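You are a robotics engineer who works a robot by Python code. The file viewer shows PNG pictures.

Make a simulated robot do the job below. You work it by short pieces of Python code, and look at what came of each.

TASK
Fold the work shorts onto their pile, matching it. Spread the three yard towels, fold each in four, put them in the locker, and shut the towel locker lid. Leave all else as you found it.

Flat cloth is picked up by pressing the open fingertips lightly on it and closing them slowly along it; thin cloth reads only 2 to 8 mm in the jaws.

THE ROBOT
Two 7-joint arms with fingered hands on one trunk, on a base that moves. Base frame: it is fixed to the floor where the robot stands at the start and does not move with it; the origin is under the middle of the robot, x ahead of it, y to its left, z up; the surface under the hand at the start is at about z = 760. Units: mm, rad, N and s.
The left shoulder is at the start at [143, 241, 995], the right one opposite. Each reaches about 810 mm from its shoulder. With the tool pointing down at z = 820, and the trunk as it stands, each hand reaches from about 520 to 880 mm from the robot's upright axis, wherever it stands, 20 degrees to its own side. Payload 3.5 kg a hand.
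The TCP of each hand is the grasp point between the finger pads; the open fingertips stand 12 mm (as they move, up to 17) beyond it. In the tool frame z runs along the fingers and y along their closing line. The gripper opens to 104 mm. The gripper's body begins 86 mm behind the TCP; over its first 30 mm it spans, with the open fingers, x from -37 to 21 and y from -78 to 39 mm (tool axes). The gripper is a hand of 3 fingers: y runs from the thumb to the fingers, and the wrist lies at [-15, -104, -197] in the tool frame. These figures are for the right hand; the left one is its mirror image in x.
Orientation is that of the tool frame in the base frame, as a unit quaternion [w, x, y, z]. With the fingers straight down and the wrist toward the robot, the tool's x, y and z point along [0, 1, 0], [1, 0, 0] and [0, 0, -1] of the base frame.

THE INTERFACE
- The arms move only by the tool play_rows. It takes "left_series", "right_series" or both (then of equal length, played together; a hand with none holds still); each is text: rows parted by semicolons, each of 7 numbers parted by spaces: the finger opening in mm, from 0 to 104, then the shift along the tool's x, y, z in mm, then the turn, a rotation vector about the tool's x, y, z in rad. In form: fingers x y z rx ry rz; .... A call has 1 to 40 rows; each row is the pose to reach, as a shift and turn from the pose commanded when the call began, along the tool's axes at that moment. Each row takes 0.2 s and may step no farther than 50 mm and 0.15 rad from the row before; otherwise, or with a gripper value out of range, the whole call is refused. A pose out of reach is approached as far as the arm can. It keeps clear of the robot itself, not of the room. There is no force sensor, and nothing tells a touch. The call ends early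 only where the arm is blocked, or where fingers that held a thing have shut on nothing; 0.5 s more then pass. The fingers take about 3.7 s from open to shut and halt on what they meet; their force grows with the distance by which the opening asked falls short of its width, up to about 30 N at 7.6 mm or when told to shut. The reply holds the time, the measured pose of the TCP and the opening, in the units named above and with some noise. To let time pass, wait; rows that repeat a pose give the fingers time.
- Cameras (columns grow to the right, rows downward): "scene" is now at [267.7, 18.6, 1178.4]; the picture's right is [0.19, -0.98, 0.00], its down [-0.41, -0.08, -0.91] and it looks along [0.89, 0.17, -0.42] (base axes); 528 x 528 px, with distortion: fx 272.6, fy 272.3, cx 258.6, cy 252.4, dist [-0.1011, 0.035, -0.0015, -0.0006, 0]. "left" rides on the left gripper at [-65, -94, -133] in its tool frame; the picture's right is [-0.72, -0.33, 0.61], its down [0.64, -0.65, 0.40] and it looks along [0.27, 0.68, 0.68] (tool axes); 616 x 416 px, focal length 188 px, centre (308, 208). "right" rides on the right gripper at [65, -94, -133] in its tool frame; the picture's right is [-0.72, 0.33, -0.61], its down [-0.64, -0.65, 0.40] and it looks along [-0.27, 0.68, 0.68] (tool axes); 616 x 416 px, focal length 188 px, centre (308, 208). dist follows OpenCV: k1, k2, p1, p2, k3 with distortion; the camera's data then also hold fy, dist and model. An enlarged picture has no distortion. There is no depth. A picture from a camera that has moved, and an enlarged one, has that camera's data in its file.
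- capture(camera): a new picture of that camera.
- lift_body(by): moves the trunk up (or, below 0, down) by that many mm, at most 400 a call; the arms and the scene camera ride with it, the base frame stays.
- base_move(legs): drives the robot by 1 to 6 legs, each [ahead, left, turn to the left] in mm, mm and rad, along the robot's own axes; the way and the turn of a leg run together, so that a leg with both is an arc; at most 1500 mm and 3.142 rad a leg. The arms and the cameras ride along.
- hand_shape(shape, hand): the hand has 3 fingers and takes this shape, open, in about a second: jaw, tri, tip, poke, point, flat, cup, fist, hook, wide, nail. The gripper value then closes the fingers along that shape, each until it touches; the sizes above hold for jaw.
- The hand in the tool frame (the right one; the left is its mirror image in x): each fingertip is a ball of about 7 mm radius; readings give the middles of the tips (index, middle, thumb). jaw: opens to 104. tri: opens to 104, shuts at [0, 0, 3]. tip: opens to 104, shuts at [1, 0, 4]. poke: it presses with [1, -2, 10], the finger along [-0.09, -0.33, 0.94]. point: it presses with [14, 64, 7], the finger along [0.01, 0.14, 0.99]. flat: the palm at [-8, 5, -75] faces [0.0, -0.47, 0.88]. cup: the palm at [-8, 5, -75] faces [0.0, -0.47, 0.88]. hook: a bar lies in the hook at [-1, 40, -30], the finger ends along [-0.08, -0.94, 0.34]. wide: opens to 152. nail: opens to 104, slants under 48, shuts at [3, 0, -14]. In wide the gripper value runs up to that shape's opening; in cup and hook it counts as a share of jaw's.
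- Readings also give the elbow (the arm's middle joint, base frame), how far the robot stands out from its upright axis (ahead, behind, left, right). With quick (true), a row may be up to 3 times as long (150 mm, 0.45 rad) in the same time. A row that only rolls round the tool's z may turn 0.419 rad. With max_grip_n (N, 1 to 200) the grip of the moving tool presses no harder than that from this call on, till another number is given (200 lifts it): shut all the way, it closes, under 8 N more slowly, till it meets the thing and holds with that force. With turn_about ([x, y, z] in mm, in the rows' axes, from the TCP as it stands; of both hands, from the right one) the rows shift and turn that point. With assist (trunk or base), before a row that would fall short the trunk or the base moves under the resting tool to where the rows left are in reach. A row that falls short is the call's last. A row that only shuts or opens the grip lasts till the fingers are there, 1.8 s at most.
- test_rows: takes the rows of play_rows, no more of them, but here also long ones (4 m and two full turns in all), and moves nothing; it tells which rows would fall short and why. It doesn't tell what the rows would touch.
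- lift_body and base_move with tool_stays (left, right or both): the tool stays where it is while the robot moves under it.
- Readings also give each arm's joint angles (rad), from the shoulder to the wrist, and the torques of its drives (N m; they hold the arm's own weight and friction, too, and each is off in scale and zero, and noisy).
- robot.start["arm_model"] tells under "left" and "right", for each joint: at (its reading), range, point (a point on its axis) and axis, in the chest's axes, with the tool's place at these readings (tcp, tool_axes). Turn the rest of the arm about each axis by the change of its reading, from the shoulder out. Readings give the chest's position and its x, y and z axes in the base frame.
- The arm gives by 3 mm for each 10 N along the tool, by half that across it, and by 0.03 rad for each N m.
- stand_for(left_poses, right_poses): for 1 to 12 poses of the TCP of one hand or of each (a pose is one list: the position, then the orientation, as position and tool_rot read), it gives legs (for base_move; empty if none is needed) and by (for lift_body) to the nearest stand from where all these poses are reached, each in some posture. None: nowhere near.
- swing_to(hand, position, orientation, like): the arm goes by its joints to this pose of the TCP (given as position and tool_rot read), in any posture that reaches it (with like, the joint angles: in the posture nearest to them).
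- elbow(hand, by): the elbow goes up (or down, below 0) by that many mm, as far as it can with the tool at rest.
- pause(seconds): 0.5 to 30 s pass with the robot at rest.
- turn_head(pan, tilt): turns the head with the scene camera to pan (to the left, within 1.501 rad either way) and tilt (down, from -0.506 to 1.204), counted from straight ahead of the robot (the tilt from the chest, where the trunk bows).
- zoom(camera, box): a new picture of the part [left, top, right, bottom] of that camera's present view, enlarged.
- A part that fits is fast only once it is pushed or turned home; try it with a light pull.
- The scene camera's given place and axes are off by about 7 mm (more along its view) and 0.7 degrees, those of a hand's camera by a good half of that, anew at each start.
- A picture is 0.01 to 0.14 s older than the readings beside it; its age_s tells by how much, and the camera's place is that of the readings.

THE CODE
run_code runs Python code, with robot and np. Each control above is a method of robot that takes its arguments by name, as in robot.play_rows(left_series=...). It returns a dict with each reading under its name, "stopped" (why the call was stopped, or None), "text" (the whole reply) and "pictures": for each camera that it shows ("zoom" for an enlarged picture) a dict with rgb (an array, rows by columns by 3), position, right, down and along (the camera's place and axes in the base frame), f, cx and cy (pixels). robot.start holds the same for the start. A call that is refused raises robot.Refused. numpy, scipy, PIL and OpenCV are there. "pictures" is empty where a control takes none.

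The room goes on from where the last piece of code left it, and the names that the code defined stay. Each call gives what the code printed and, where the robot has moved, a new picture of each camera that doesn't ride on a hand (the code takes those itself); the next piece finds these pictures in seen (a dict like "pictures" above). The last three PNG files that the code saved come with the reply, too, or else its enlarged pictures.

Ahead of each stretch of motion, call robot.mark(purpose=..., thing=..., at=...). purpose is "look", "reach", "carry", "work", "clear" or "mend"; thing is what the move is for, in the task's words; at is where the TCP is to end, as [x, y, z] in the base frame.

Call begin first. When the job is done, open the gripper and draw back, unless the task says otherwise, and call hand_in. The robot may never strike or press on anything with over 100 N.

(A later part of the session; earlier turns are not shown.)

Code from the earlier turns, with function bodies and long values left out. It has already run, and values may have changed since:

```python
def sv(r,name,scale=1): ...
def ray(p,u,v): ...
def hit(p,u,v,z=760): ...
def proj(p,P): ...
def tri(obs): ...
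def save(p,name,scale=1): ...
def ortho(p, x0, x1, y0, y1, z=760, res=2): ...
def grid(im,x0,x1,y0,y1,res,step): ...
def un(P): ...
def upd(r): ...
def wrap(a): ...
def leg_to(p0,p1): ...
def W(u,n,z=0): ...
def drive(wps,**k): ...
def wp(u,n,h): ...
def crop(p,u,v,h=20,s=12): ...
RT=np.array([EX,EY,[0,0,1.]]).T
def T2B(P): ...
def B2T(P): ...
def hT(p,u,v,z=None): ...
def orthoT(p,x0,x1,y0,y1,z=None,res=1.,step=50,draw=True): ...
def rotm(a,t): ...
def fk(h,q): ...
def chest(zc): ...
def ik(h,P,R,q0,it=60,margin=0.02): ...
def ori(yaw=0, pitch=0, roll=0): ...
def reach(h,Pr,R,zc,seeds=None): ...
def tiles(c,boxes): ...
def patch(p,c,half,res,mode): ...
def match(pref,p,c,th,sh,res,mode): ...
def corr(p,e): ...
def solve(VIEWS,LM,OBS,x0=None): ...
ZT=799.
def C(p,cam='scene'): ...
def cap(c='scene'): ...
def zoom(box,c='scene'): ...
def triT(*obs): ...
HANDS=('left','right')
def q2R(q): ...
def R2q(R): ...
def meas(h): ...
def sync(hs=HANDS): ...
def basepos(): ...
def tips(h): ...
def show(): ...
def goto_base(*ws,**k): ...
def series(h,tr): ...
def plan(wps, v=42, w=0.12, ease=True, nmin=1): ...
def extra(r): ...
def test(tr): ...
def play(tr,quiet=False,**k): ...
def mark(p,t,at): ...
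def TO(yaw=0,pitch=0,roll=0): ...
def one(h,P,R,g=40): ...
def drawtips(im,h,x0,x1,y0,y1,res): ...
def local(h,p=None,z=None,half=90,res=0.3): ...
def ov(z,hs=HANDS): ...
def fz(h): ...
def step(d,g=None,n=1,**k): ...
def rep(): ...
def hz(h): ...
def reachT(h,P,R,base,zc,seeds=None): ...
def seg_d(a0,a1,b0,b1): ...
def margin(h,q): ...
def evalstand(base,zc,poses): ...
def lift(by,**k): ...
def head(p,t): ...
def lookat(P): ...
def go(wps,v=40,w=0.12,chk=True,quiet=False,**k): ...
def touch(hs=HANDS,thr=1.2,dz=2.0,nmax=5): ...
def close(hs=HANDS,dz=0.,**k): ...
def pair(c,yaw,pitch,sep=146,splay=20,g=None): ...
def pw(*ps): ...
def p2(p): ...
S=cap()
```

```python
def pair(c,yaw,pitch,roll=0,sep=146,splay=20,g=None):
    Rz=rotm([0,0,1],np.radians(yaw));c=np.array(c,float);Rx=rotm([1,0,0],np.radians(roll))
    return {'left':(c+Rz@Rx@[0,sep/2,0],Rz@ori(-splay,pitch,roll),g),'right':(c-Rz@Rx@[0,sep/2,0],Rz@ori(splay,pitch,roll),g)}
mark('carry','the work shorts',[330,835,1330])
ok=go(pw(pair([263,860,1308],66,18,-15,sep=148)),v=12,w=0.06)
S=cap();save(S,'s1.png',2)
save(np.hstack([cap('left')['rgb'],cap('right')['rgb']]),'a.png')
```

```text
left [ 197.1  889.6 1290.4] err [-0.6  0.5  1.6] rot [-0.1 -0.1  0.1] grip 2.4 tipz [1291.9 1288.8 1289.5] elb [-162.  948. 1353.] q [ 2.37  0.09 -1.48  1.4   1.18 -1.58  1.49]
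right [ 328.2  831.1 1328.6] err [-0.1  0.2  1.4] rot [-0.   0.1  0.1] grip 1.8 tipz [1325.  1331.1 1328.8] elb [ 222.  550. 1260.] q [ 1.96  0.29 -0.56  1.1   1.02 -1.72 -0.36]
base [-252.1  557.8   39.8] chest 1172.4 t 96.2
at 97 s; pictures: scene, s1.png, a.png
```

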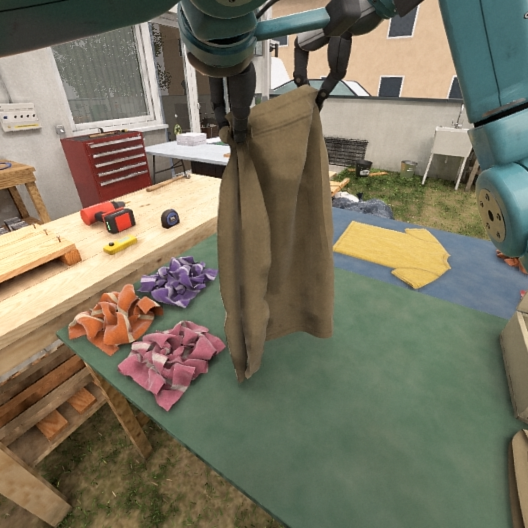

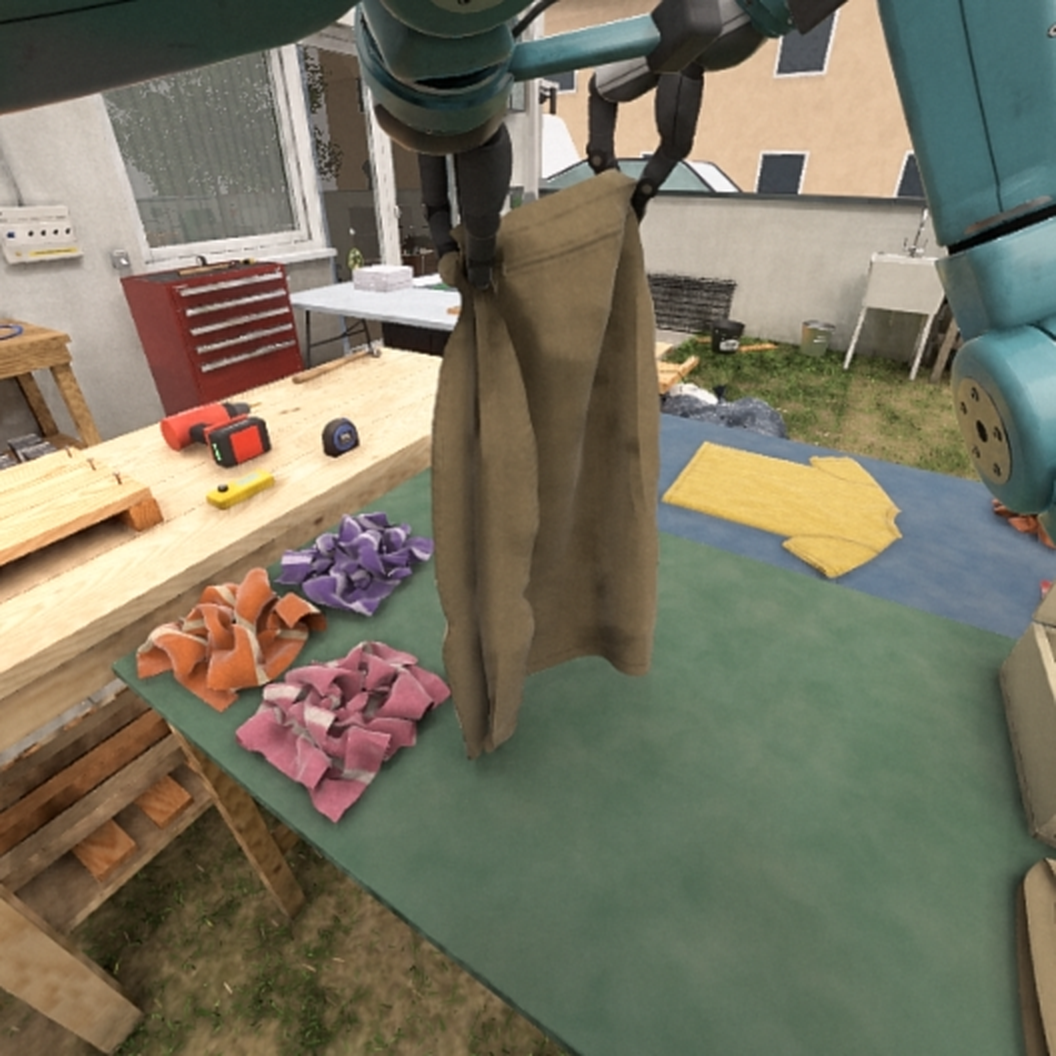

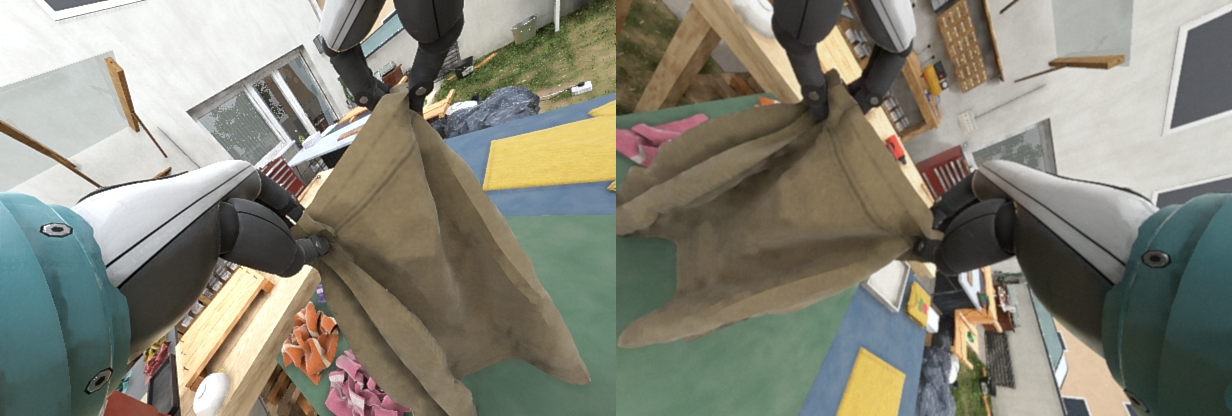

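```python
show()
S=cap();L=cap('left');R_=cap('right')
X,e=tri([(S,324,337),(L,589,382),(R_,2,345)]);inner=B2T(X);print('inner hem',inner,e)
# outer corner: about 445 mm from the left pinch
o=B2T(S['position']);d=RT.T@ray(S,238,378);PLh=meas('left')[0]
for t in range(500,800,25):
    P=o+d*t;print(t,P.round(),np.linalg.norm(P-PLh).round(),np.linalg.norm(P-inner).round())
for b in [(-300,480,-27),(-330,450,-24)]:
  for zc in (1170,):
    print(b,evalstand(b,zc,[p2(pair([x,190,z],0,p)) for x,z,p in [(160,1290,25),(330,1190,30),(420,1120,35),(290,1080,25),(170,990,30),(105,845,35)]]))
save(zoom([190,250,370,430]),'a.png',1.6)
```

```text
left [ 197.1  889.6 1290.4] err [-0.6  0.5  1.6] rot [-0.1 -0.1  0.1] grip 2.4 tipz [1291.9 1288.8 1289.5] elb [-162.  948. 1353.] q [ 2.37  0.09 -1.48  1.4   1.18 -1.58  1.49]
right [ 328.2  831.1 1328.6] err [-0.1  0.2  1.4] rot [-0.   0.1  0.1] grip 1.8 tipz [1325.  1331.1 1328.8] elb [ 222.  550. 1260.] q [ 1.96  0.29 -0.56  1.1   1.02 -1.72 -0.36]
base [-252.1  557.8   39.8] chest 1172.4 t 96.2
inner hem [298.596 742.211 883.338] [array([4.2, 0.6]), array([-5.3, -0.9]), array([ 3.3, -4.1])]
500 [ 97. 836. 926.] 381.0 226.0
525 [108. 844. 906.] 398.0 218.0
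550 [118. 853. 885.] 415.0 212.0
575 [129. 862. 864.] 433.0 208.0
600 [140. 870. 843.] 452.0 208.0
625 [150. 879. 822.] 471.0 211.0
650 [161. 888. 801.] 491.0 217.0
675 [171. 896. 780.] 511.0 225.0
700 [182. 905. 759.] 531.0 236.0
725 [193. 914. 738.] 552.0 248.0
750 [203. 923. 718.] 574.0 263.0
775 [214. 931. 697.] 595.0 279.0
(-300, 480, -27) ['0.02,e1.6/0.65,e1.6 d245', '0.37,e1.5/0.68,e1.0 d245', 'Xr', '0.30,e1.7/0.85,e1.4 d245', '0.03,e2.0/0.53,e2.0 d245', '0.07,e1.8/0.53,e2.0 d246']
(-330, 450, -24) ['0.04,e1.6/0.65,e1.6 d245', '0.47,e1.5/0.64,e1.0 d246', 'Xr', '0.40,e1.7/0.82,e1.3 d245', '0.07,e2.0/0.55,e2.0 d245', '0.02,e1.9/0.53,e2.0 d245']
at 99 s; pictures: a.png
```

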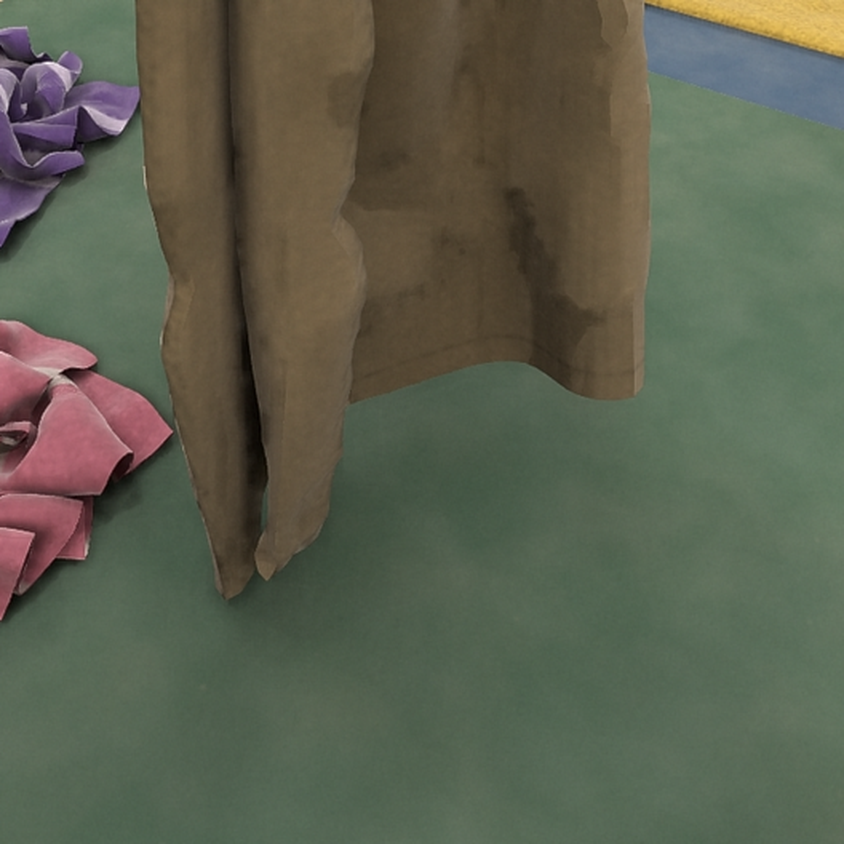

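```python
mark('carry','the work shorts',[170,120,1330])
ok=go(pw(pair([250,870,1322],66,22,-9,sep=147)),v=12,w=0.06,quiet=True)
if ok:
    goto_base((-305,520,8),(-325,480,-26));head(-0.05,0.62);show()
    S=cap();save(S,'s1.png',2)
    save(np.hstack([cap('left')['rgb'],cap('right')['rgb']]),'a.png')
```

```text
[[-64.47 -13.3   -0.55]
 [-13.7  -43.27  -0.59]]
[1422.8, 802.1, -2.456] want [1420.41   809.017   -2.466]
left [ 165.2  230.2 1311.6] err [ 0.1  0.  -0.1] rot [ 0.  -0.  -0.1] grip 2.1 tipz [1312.8 1311.6 1309.4] elb [  54.  563. 1366.] q [ 2.43  0.07 -1.5   1.35  1.19 -1.64  1.36]
right [ 166.7   84.5 1335. ] err [0.1 0.  0. ] rot [0. 0. 0.] grip 1.8 tipz [1332.4 1337.4 1336.2] elb [-135.   45. 1248.] q [ 1.91  0.3  -0.5   1.16  1.05 -1.68 -0.29]
base [-319.9  485.1  -25.5] chest 1172.4 t 105.2
at 106 s; pictures: scene, s1.png, a.png
```

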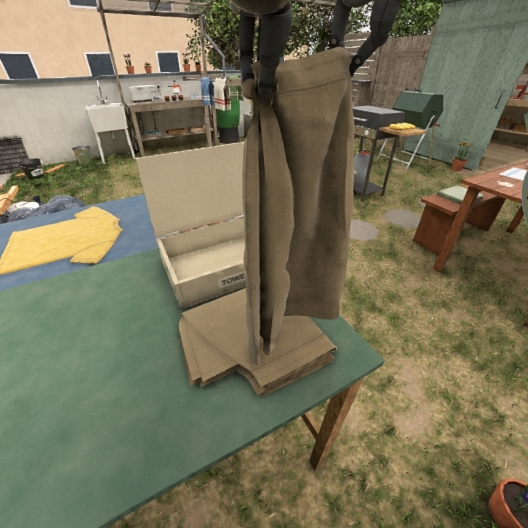

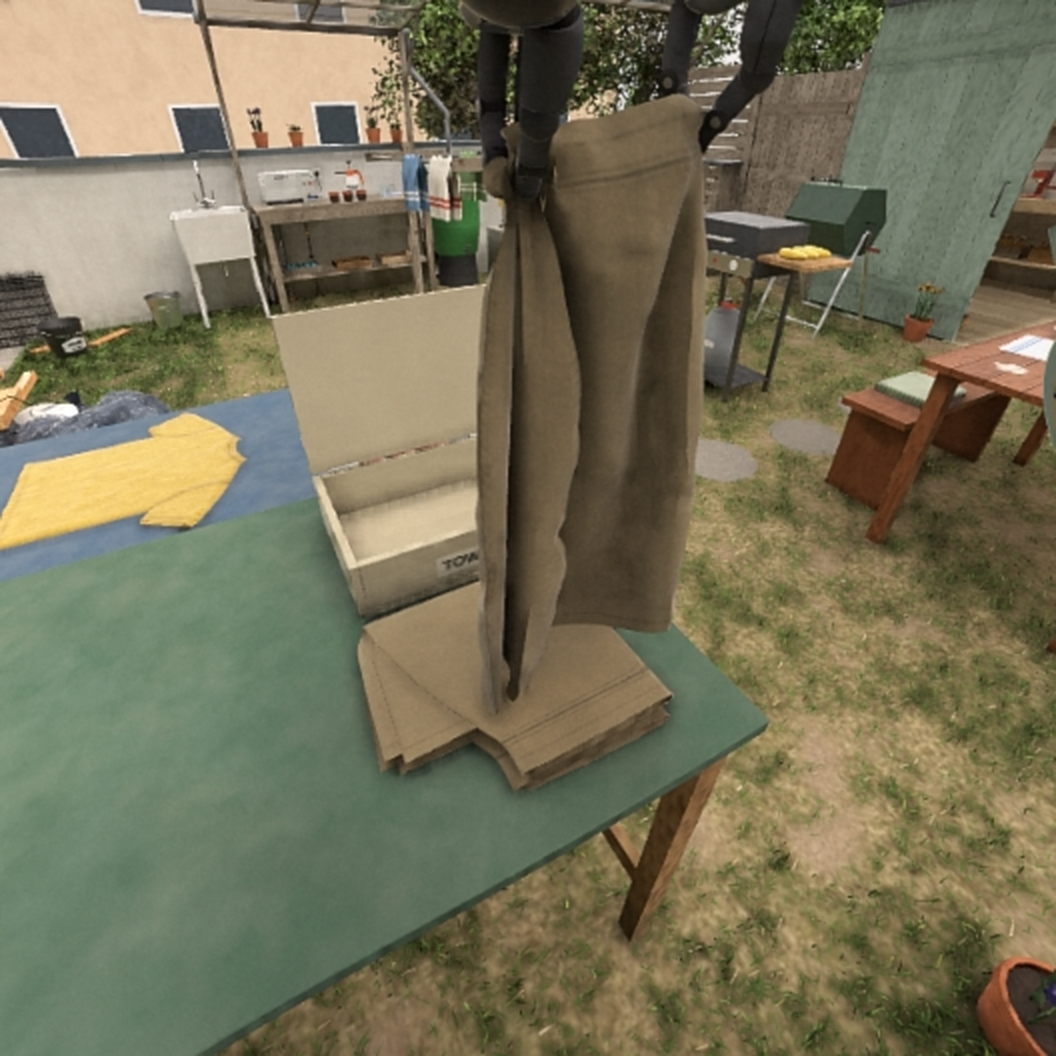

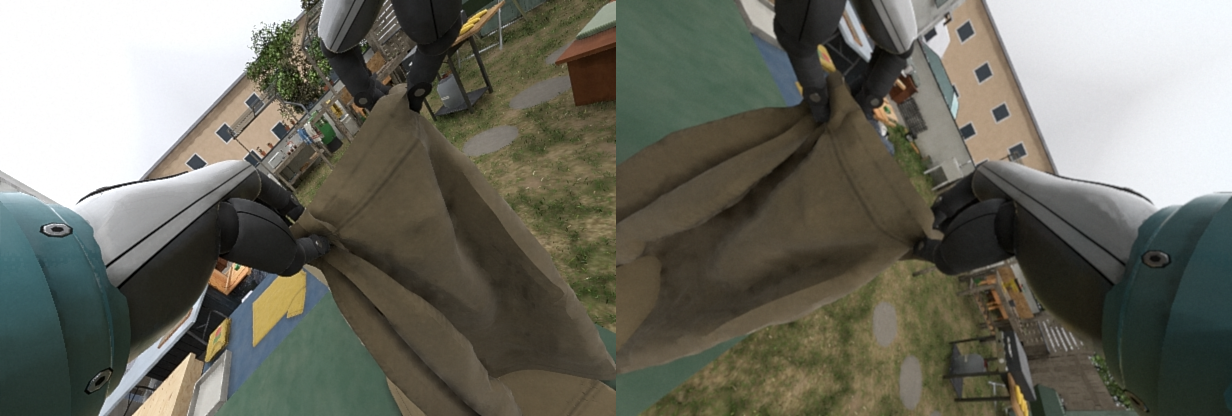

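```python
Za=zoom([230,270,350,390]);Zb=zoom([450,300,616,416],'left');Zc=zoom([0,200,150,380],'right')
save(Za,'a.png',1.6);save(Zb,'b.png',1.6);save(Zc,'c.png',1.6)
tr=plan(pw(pair([118,196,1300],0,26,-5,sep=147),pair([125,195,1268],0,26,-2,sep=147),pair([200,194,1240],0,28,0,sep=147),pair([310,193,1170],0,30,0,sep=147)),v=20)
test(tr);
```

```text
every row is in reach
left fingertips at the last pose, as now bent (base frame): [[942.0, 320.0, 1171.0], [961.0, 316.0, 1173.0], [954.0, 331.0, 1167.0]]
right fingertips at the last pose, as now bent (base frame): [[828.0, 381.0, 1169.0], [810.0, 382.0, 1174.0], [820.0, 389.0, 1171.0]]
at 109 s; pictures: scene, a.png, b.png, c.png
```

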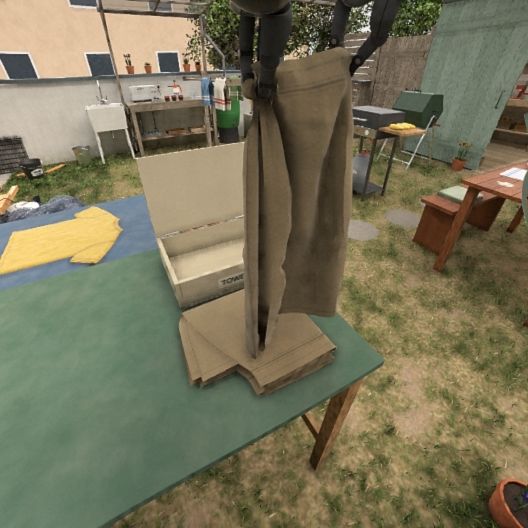

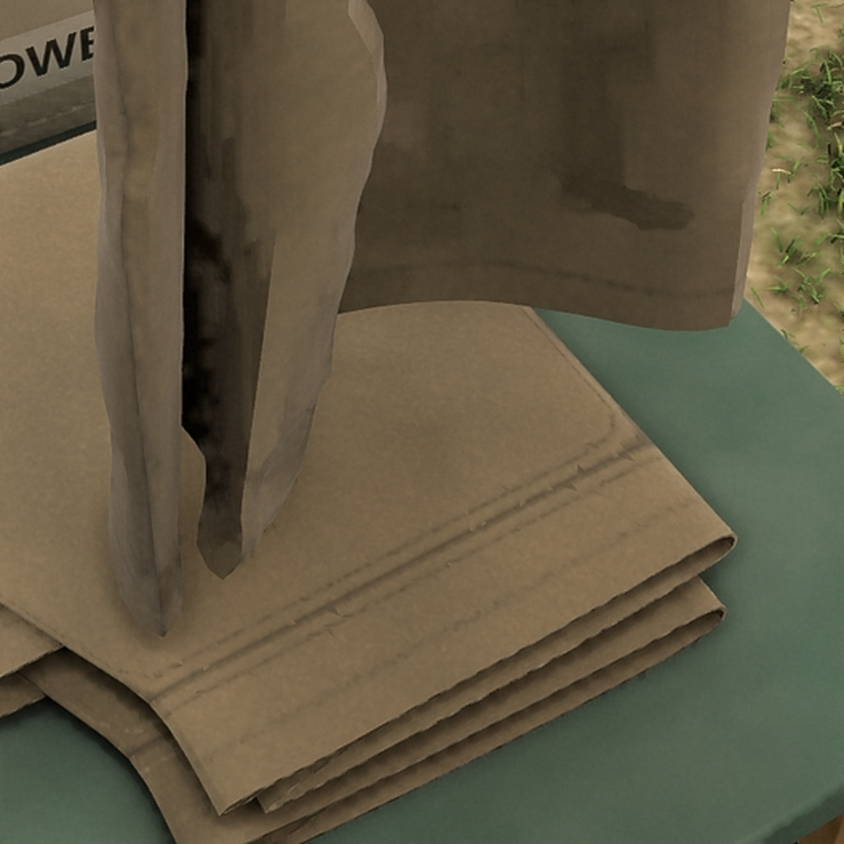

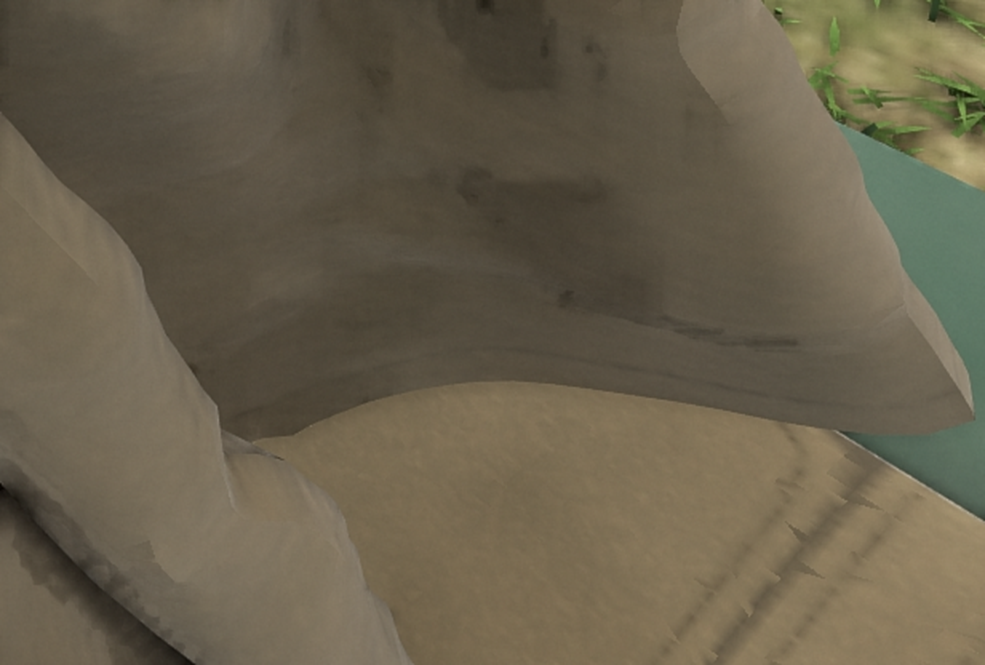

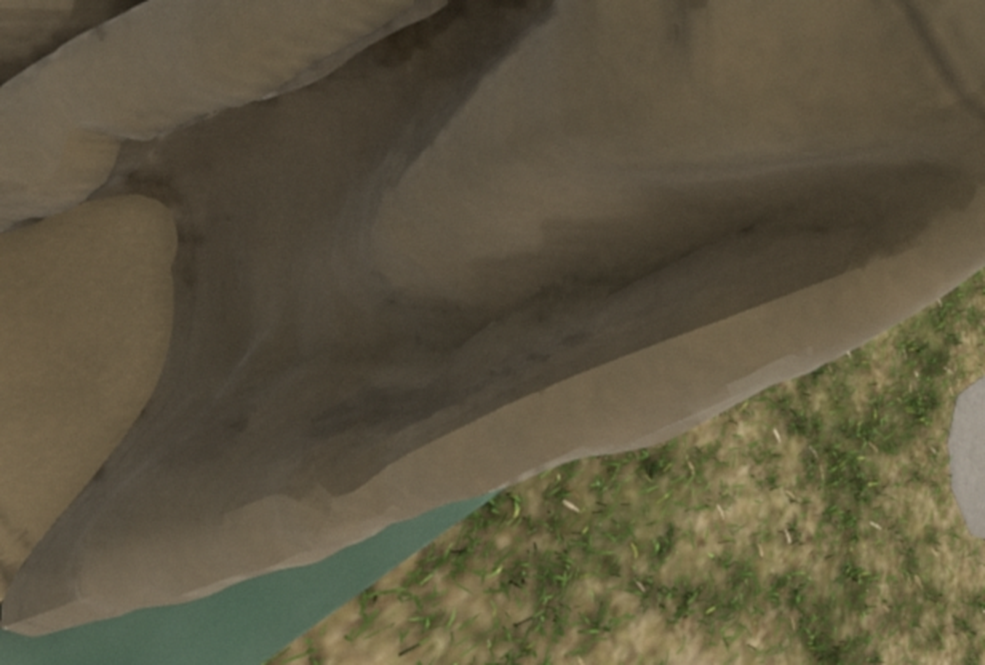

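```python
for z in (870,885,900):
    print(z,'scene',[hT(Za,u/1.6,v/1.6,z).round()[:2].tolist() for u,v in [(345,312),(460,300),(600,320),(735,325),(222,577),(160,635)]])
    print(z,'left ',[hT(Zb,u/1.6,v/1.6,z).round()[:2].tolist() for u,v in [(290,435),(500,381),(750,415),(970,420)]])
    print(z,'right',[hT(Zc,u/1.6,v/1.6,z).round()[:2].tolist() for u,v in [(20,228),(165,205),(170,350),(90,480),(5,615)]])
```

```text
870 scene [[166.0, 177.0], [152.0, 141.0], [123.0, 106.0], [100.0, 68.0], [99.0, 260.0], [92.0, 284.0]]
870 left  [[168.0, 194.0], [146.0, 143.0], [114.0, 112.0], [92.0, 84.0]]
870 right [[141.0, 230.0], [177.0, 222.0], [157.0, 158.0], [123.0, 121.0], [94.0, 89.0]]
885 scene [[155.0, 185.0], [141.0, 150.0], [113.0, 116.0], [91.0, 79.0], [90.0, 265.0], [83.0, 288.0]]
885 left  [[164.0, 194.0], [143.0, 145.0], [111.0, 115.0], [90.0, 87.0]]
885 right [[137.0, 227.0], [172.0, 219.0], [153.0, 157.0], [120.0, 121.0], [92.0, 90.0]]
900 scene [[144.0, 192.0], [131.0, 158.0], [104.0, 125.0], [82.0, 90.0], [82.0, 270.0], [75.0, 292.0]]
900 left  [[160.0, 195.0], [139.0, 147.0], [109.0, 118.0], [88.0, 91.0]]
900 right [[134.0, 224.0], [168.0, 217.0], [149.0, 156.0], [117.0, 121.0], [90.0, 91.0]]
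at 109 s; pictures: none, as the robot has not moved
```

```python
mark('carry','the work shorts',[300,120,1170])
ok=go(pw(pair([133,194,1300],0,25,-5,sep=147),pair([136,195,1265],0,26,-2,sep=147),pair([190,194,1238],0,28,0,sep=147),pair([300,193,1170],0,30,0,sep=147)),v=18)
S=cap();save(zoom([130,150,410,430]),'a.png',2)
save(np.hstack([cap('left')['rgb'],cap('right')['rgb']]),'b.png')
save(orthoT(S,0,450,0,500,z=ZT+28,res=0.6),'c.png')
```

```text
left [ 300.   266.3 1169.9] err [ 0.  -0.2 -0.1] rot [-0.2  0.3 -0.1] grip 2.1 tipz [1171.1 1172.3 1166.6] elb [ 115.  597. 1293.] q [ 2.17  0.26 -1.76  1.51  0.86 -1.41  1.36]
right [ 300.3  119.6 1169.9] err [ 0.3  0.1 -0.1] rot [-0.1 -0.2  0. ] grip 1.8 tipz [1169.1 1172.6 1170.8] elb [-104.   75. 1127.] q [ 1.5   0.16 -0.51  1.12  0.91 -1.14 -0.33]
base [-319.9  485.1  -25.5] chest 1172.3 t 112.8
at 113 s; pictures: scene, a.png, b.png, c.png
```

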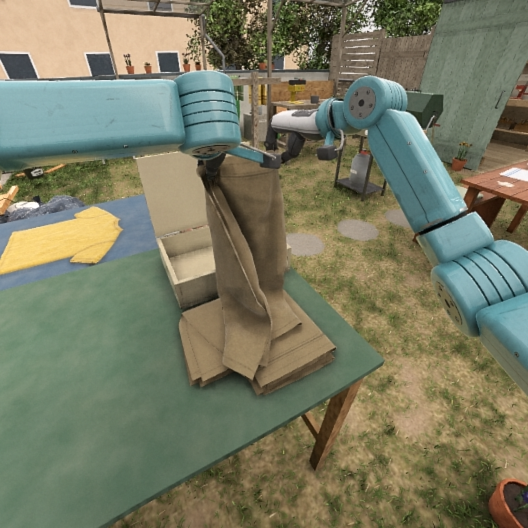

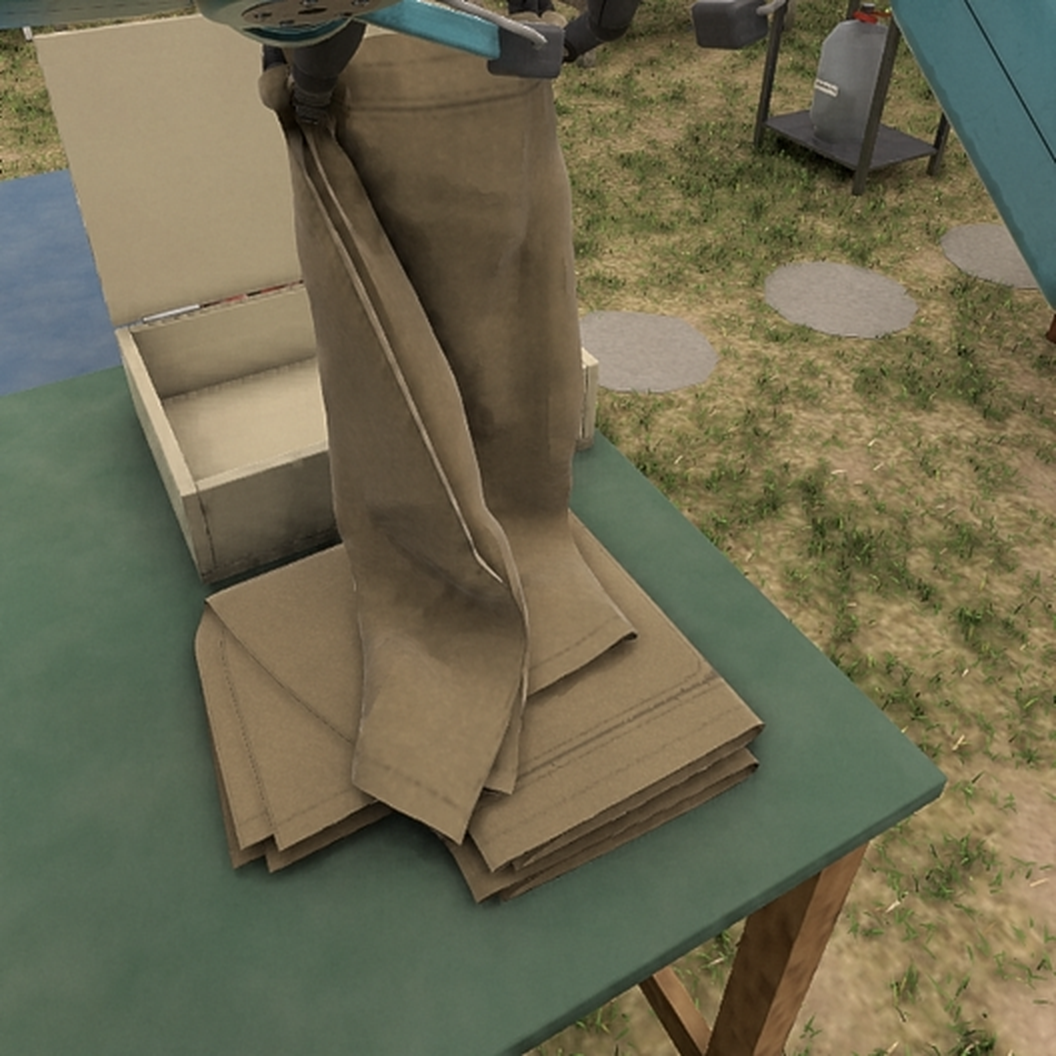

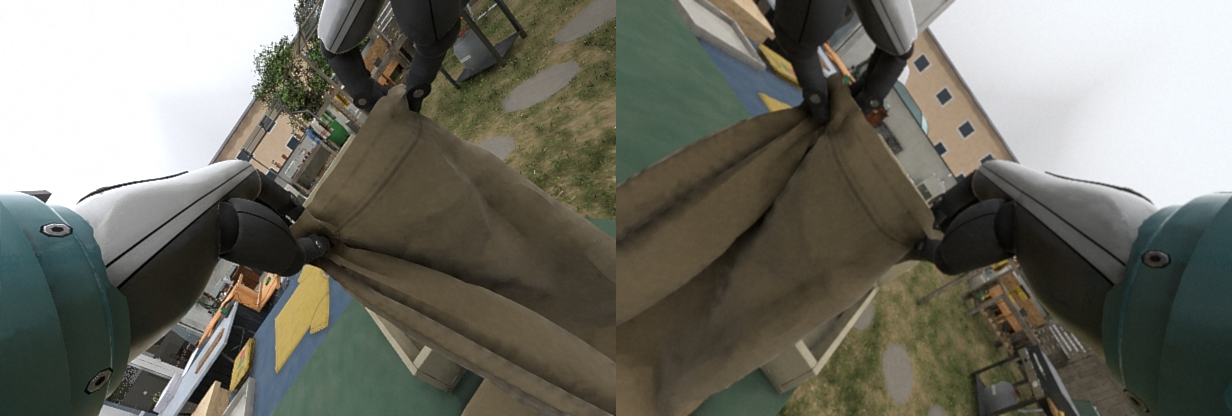

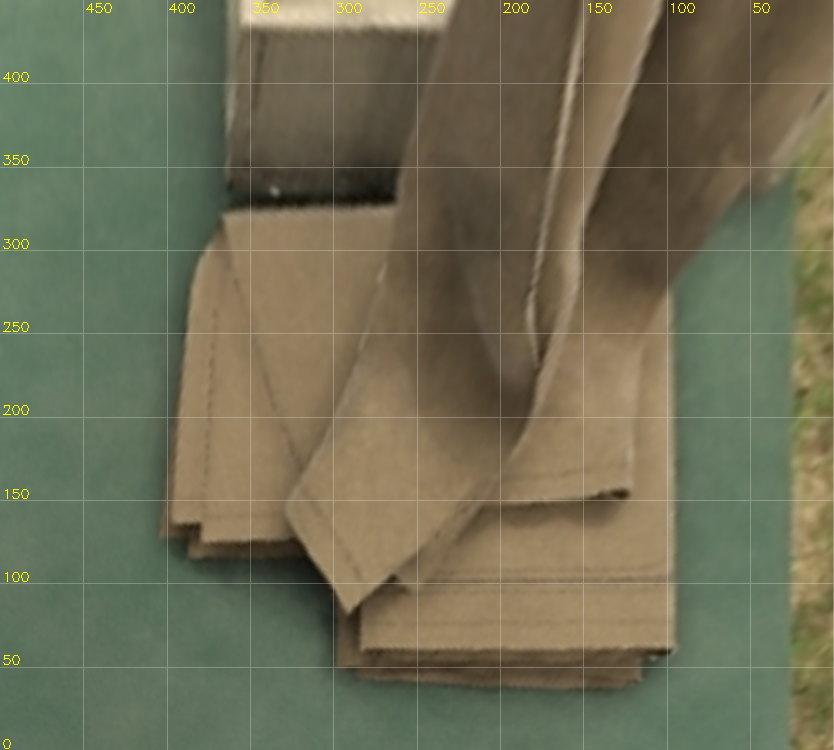

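```python
mark('mend','the work shorts',[152,215,1340])
ok=go(pw(pair([215,215,1255],0,28,-6,sep=147),pair([160,275,1325],0,25,-15,sep=147)),v=20)
S=cap();Za=zoom([170,250,330,410]);Zb=zoom([450,280,616,416],'left');Zc=zoom([0,180,150,380],'right')
save(Za,'a.png',1.6);save(Zb,'b.png',1.6);save(Zc,'c.png',1.6)
```

```text
left [ 159.6  346.3 1305.6] err [-0.4  0.3 -0.4] rot [ 0.1 -0.1 -0. ] grip 2.1 tipz [1308.4 1305.1 1303.6] elb [  85.  684. 1358.] q [ 2.46  0.49 -1.44  1.92  1.19 -1.7   1.54]
right [ 159.9  204.1 1344. ] err [-0.1  0.1 -0. ] rot [-0.3  0.   0.1] grip 1.8 tipz [1341.1 1348.1 1345.3] elb [-123.   71. 1268.] q [ 1.99  0.22 -0.72  1.41  1.06 -1.66  0.03]
base [-319.9  485.1  -25.5] chest 1171.8 t 116.9
at 117 s; pictures: scene, a.png, b.png, c.png
```

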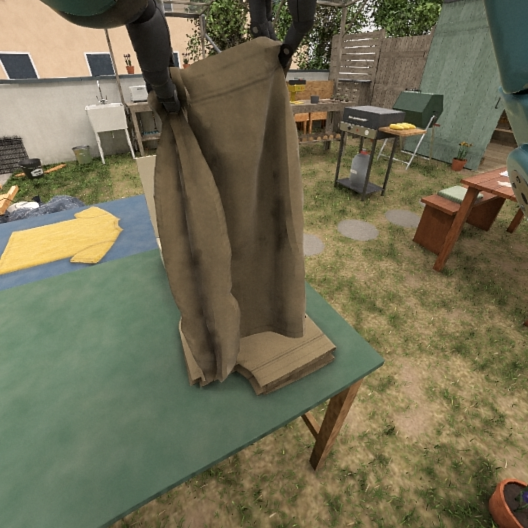

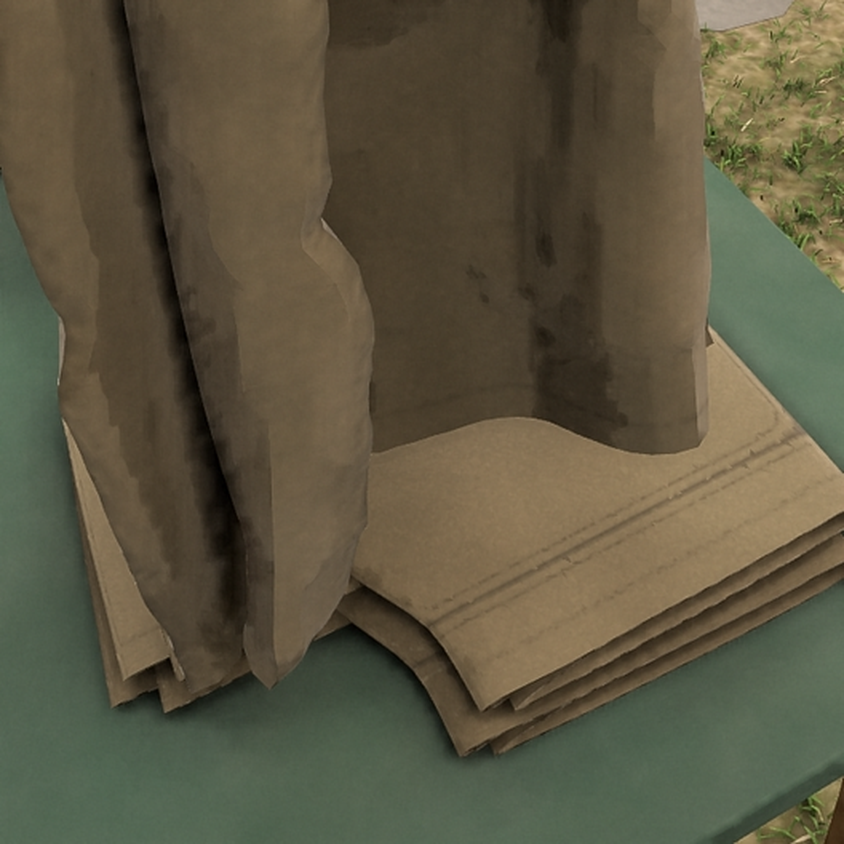

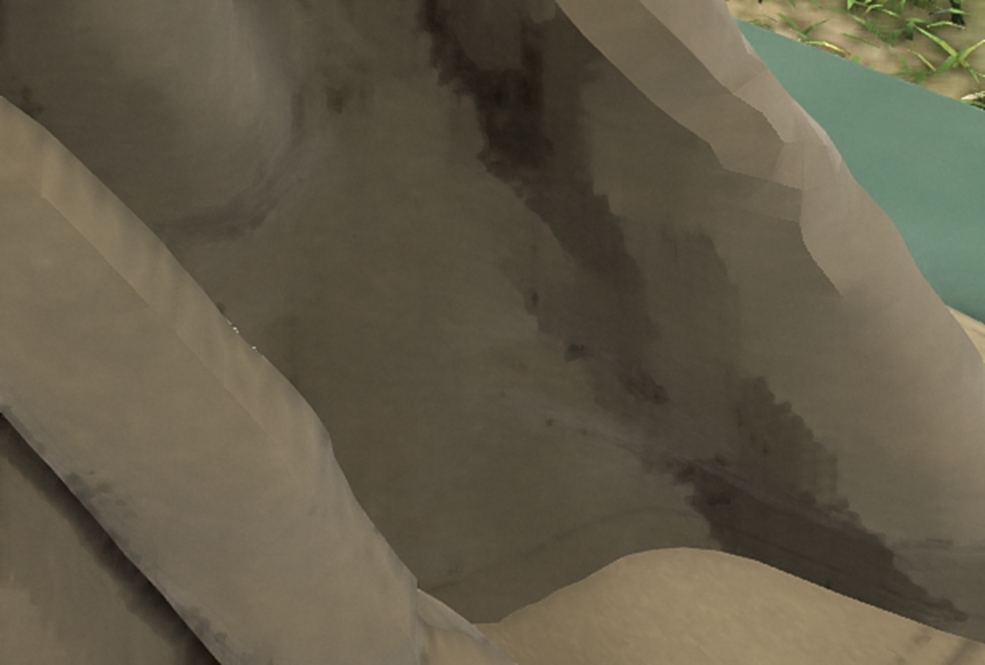

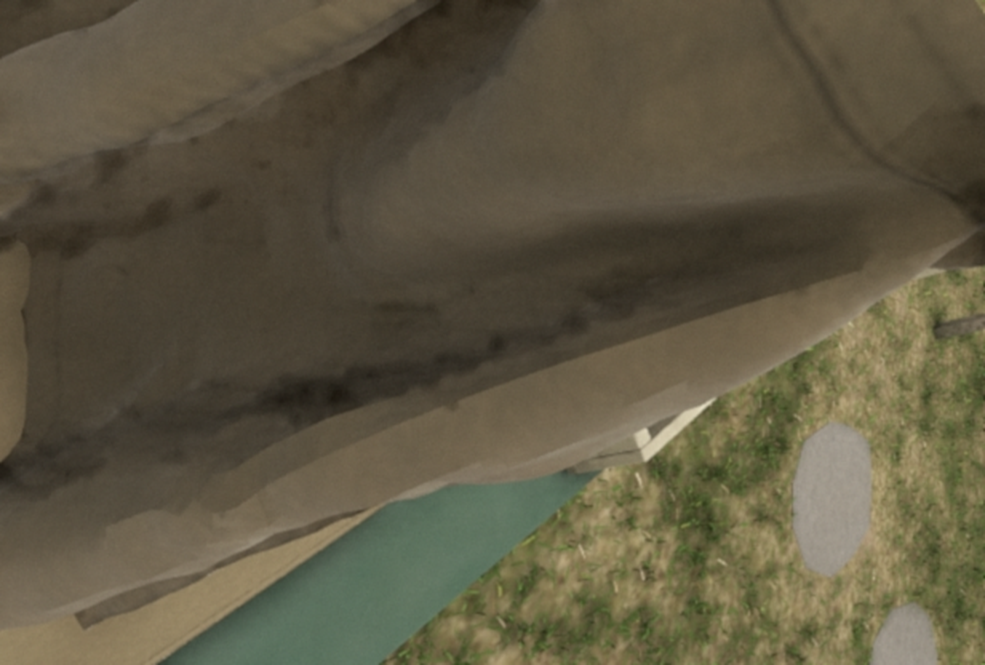

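```python
for z in (855,870,885,900):
    print(z,'scene',[hT(Za,u/1.6,v/1.6,z).round()[:2].tolist() for u,v in [(372,453),(520,418),(700,447),(350,590),(272,688),(195,698)]])
    print(z,'left ',[hT(Zb,u/1.6,v/1.6,z).round()[:2].tolist() for u,v in [(490,623),(680,547),(980,640)]])
    print(z,'right',[hT(Zc,u/1.6,v/1.6,z).round()[:2].tolist() for u,v in [(25,245),(25,420)]])
```

```text
855 scene [[163.0, 278.0], [149.0, 215.0], [100.0, 157.0], [111.0, 312.0], [90.0, 352.0], [99.0, 377.0]]
855 left  [[156.0, 281.0], [140.0, 223.0], [98.0, 193.0]]
855 right [[166.0, 312.0], [143.0, 233.0]]
870 scene [[153.0, 282.0], [139.0, 221.0], [92.0, 164.0], [102.0, 315.0], [82.0, 354.0], [91.0, 378.0]]
870 left  [[152.0, 283.0], [137.0, 226.0], [96.0, 197.0]]
870 right [[162.0, 310.0], [140.0, 234.0]]
885 scene [[142.0, 286.0], [129.0, 227.0], [83.0, 172.0], [93.0, 318.0], [73.0, 356.0], [82.0, 379.0]]
885 left  [[148.0, 284.0], [133.0, 229.0], [93.0, 201.0]]
885 right [[158.0, 309.0], [136.0, 234.0]]
900 scene [[132.0, 290.0], [119.0, 233.0], [75.0, 180.0], [84.0, 321.0], [65.0, 357.0], [74.0, 380.0]]
900 left  [[144.0, 286.0], [129.0, 232.0], [91.0, 206.0]]
900 right [[153.0, 307.0], [132.0, 235.0]]
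at 117 s; pictures: none, as the robot has not moved
```

```python
mark('carry','the work shorts',[240,175,1230])
ok=go(pw(pair([143,272,1292],-8,25,-16,sep=147),pair([140,258,1266],-11,26,-16,sep=147),pair([180,248,1243],-12,28,-16,sep=147),pair([240,240,1210],-12,30,-15,sep=147)),v=14,w=0.08)
S=cap();save(zoom([130,150,410,430]),'a.png',2)
save(orthoT(S,0,450,0,500,z=ZT+28,res=0.6),'c.png')
```

```text
left [ 254.8  309.  1190.9] err [-0.  -0.5 -0.1] rot [-0.2  0.3 -0.4] grip 2.1 tipz [1194.7 1190.9 1188.7] elb [ 130.  703. 1275.] q [ 2.15  0.62 -1.63  1.96  0.77 -1.27  1.5 ]
right [ 225.   169.9 1228.3] err [-0.2 -0.6 -0.7] rot [-0.3 -0.  -0.1] grip 1.8 tipz [1225.8 1233.3 1228.7] elb [-118.   51. 1184.] q [ 1.72  0.28 -0.88  1.58  0.74 -1.46  0.21]
base [-319.9  485.1  -25.5] chest 1172.1 t 120.7
at 121 s; pictures: scene, a.png, c.png
```

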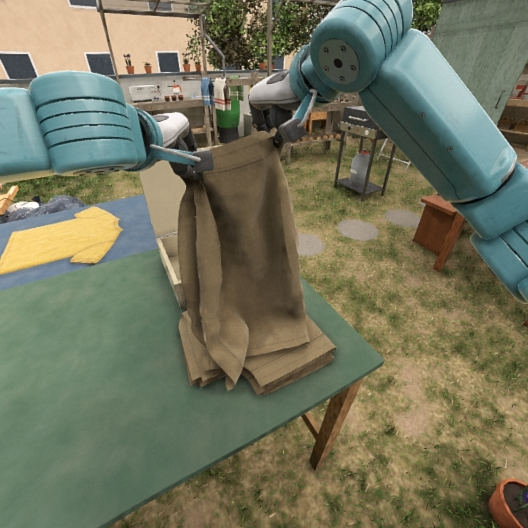

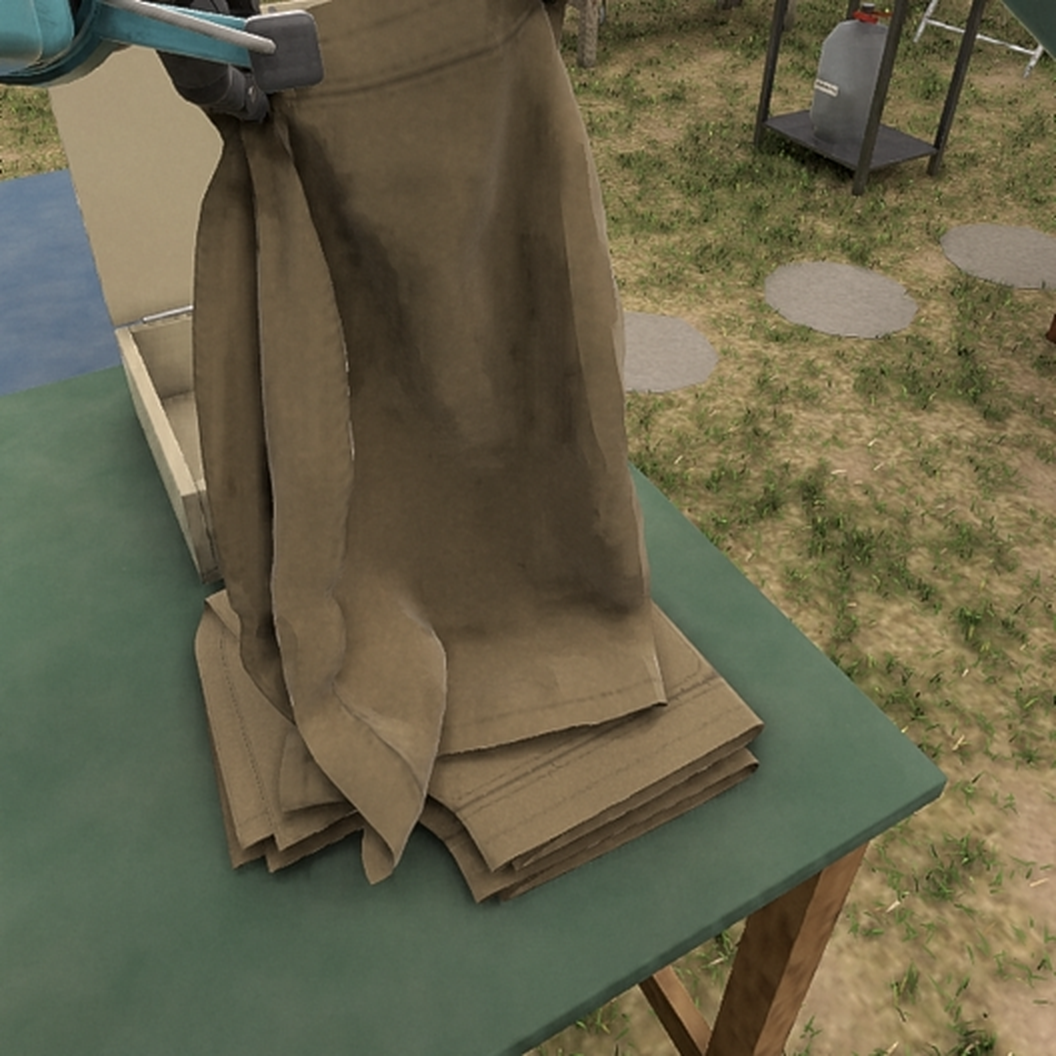

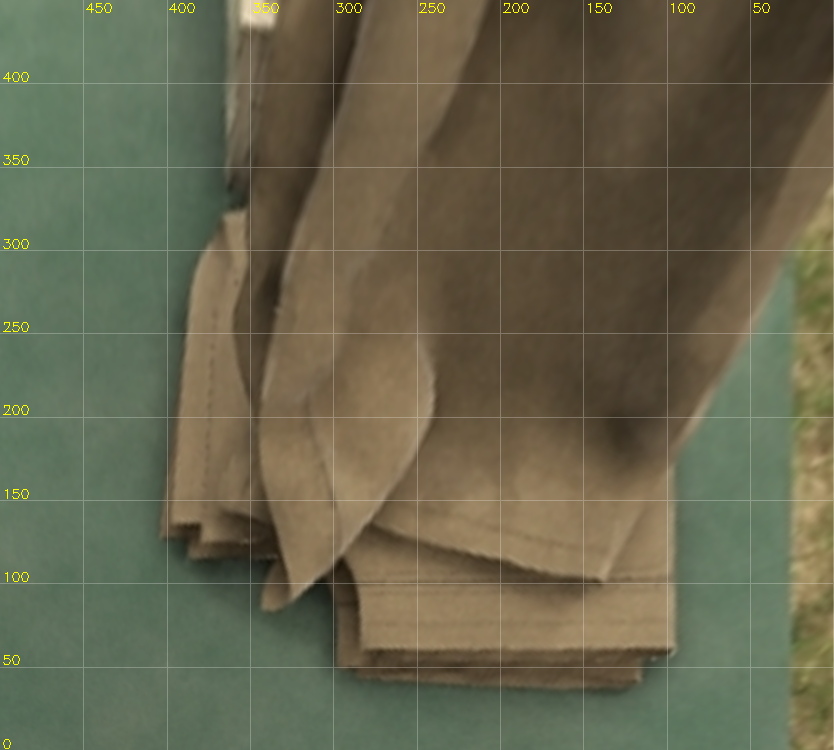

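```python
show()
save(zoom([175,290,285,400]),'a.png',2)
save(np.hstack([cap('left')['rgb'],cap('right')['rgb']]),'b.png')
```

```text
left [ 254.8  309.  1190.9] err [-0.  -0.5 -0.1] rot [-0.2  0.3 -0.4] grip 2.1 tipz [1194.7 1190.9 1188.7] elb [ 130.  703. 1275.] q [ 2.15  0.62 -1.63  1.96  0.77 -1.27  1.5 ]
right [ 225.   169.9 1228.3] err [-0.2 -0.6 -0.7] rot [-0.3 -0.  -0.1] grip 1.8 tipz [1225.8 1233.3 1228.7] elb [-118.   51. 1184.] q [ 1.72  0.28 -0.88  1.58  0.74 -1.46  0.21]
base [-319.9  485.1  -25.5] chest 1172.1 t 120.7
at 121 s; pictures: a.png, b.png
```

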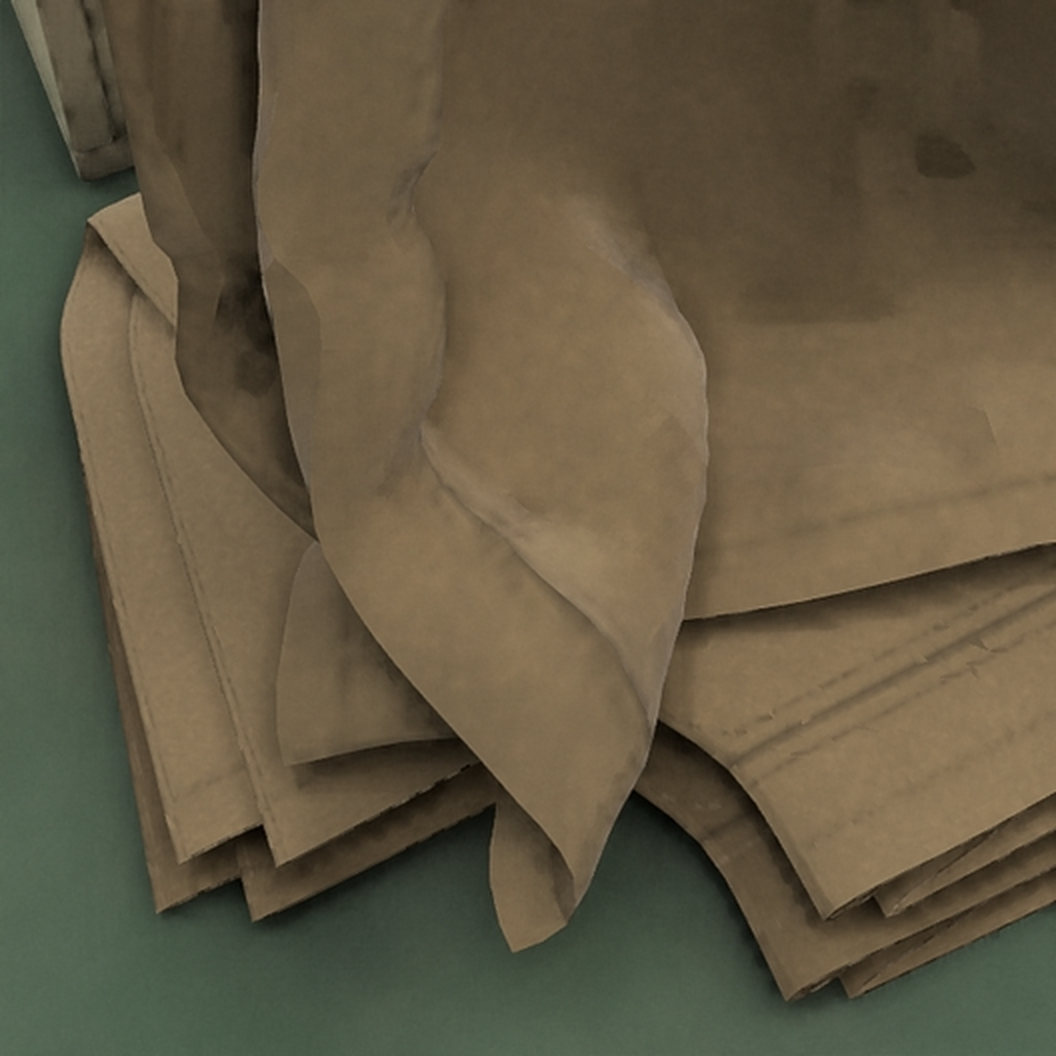

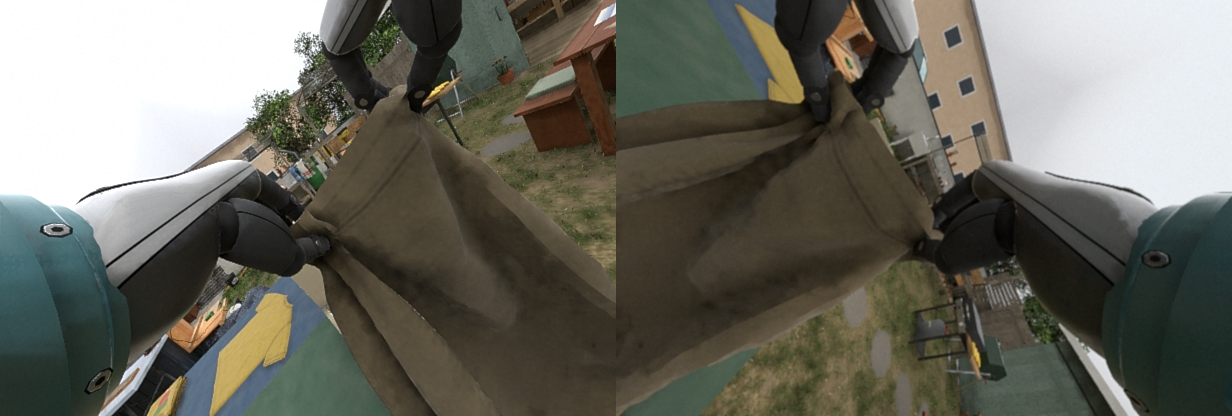

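```python
mark('mend','the work shorts',[150,700,1335])
ok=go(pw(pair([185,275,1275],-8,26,-15,sep=147),pair([185,300,1328],-14,24,-13,sep=147)),v=24,quiet=True)
if ok:
    goto_base((-370,700,0));head(-0.05,0.68);show()
    S=cap();save(S,'s1.png',2)
    print(evalstand(basepos(),1172,[p2(pair([x,y,z],yw,p,r)) for x,y,z,yw,p,r in [(130,800,1270,-15,22,-12),(200,740,1180,-20,25,-10),(330,660,1070,-10,25,-4),(370,650,1040,0,25,0),(200,650,960,0,30,0),(110,650,830,0,35,0)]]))
```

```text
[[-97.22 200.18   0.45]]
[1637.6, 762.8, -2.013] want [1638.547  755.715   -2.012]
left [ 148.8  821.6 1311.1] err [-0.4  0.9  0. ] rot [-0.1  0.   0. ] grip 2.1 tipz [1313.4 1310.8 1309. ] elb [-107. 1112. 1326.] q [ 2.39  0.7  -1.42  1.88  1.26 -1.41  1.17]
right [ 177.1  681.3 1344.4] err [-0.5  0.9  0.3] rot [0. 0. 0.] grip 1.8 tipz [1342.4 1347.7 1345.8] elb [ -33.  428. 1310.] q [ 2.16  0.18 -0.99  1.36  1.07 -1.64  0.36]
base [-376.1  696.4   -0. ] chest 1171.7 t 126.8
['0.60,e1.9/0.04,e1.4 d245', '0.71,e1.8/0.11,e1.7 d245', '0.74,e1.3/0.74,e1.5 d245', '0.59,e1.1/0.83,e1.3 d245', '0.52,e2.0/0.39,e2.1 d246', '0.48,e2.0/0.34,e2.2 d246']
at 127 s; pictures: scene, s1.png
```

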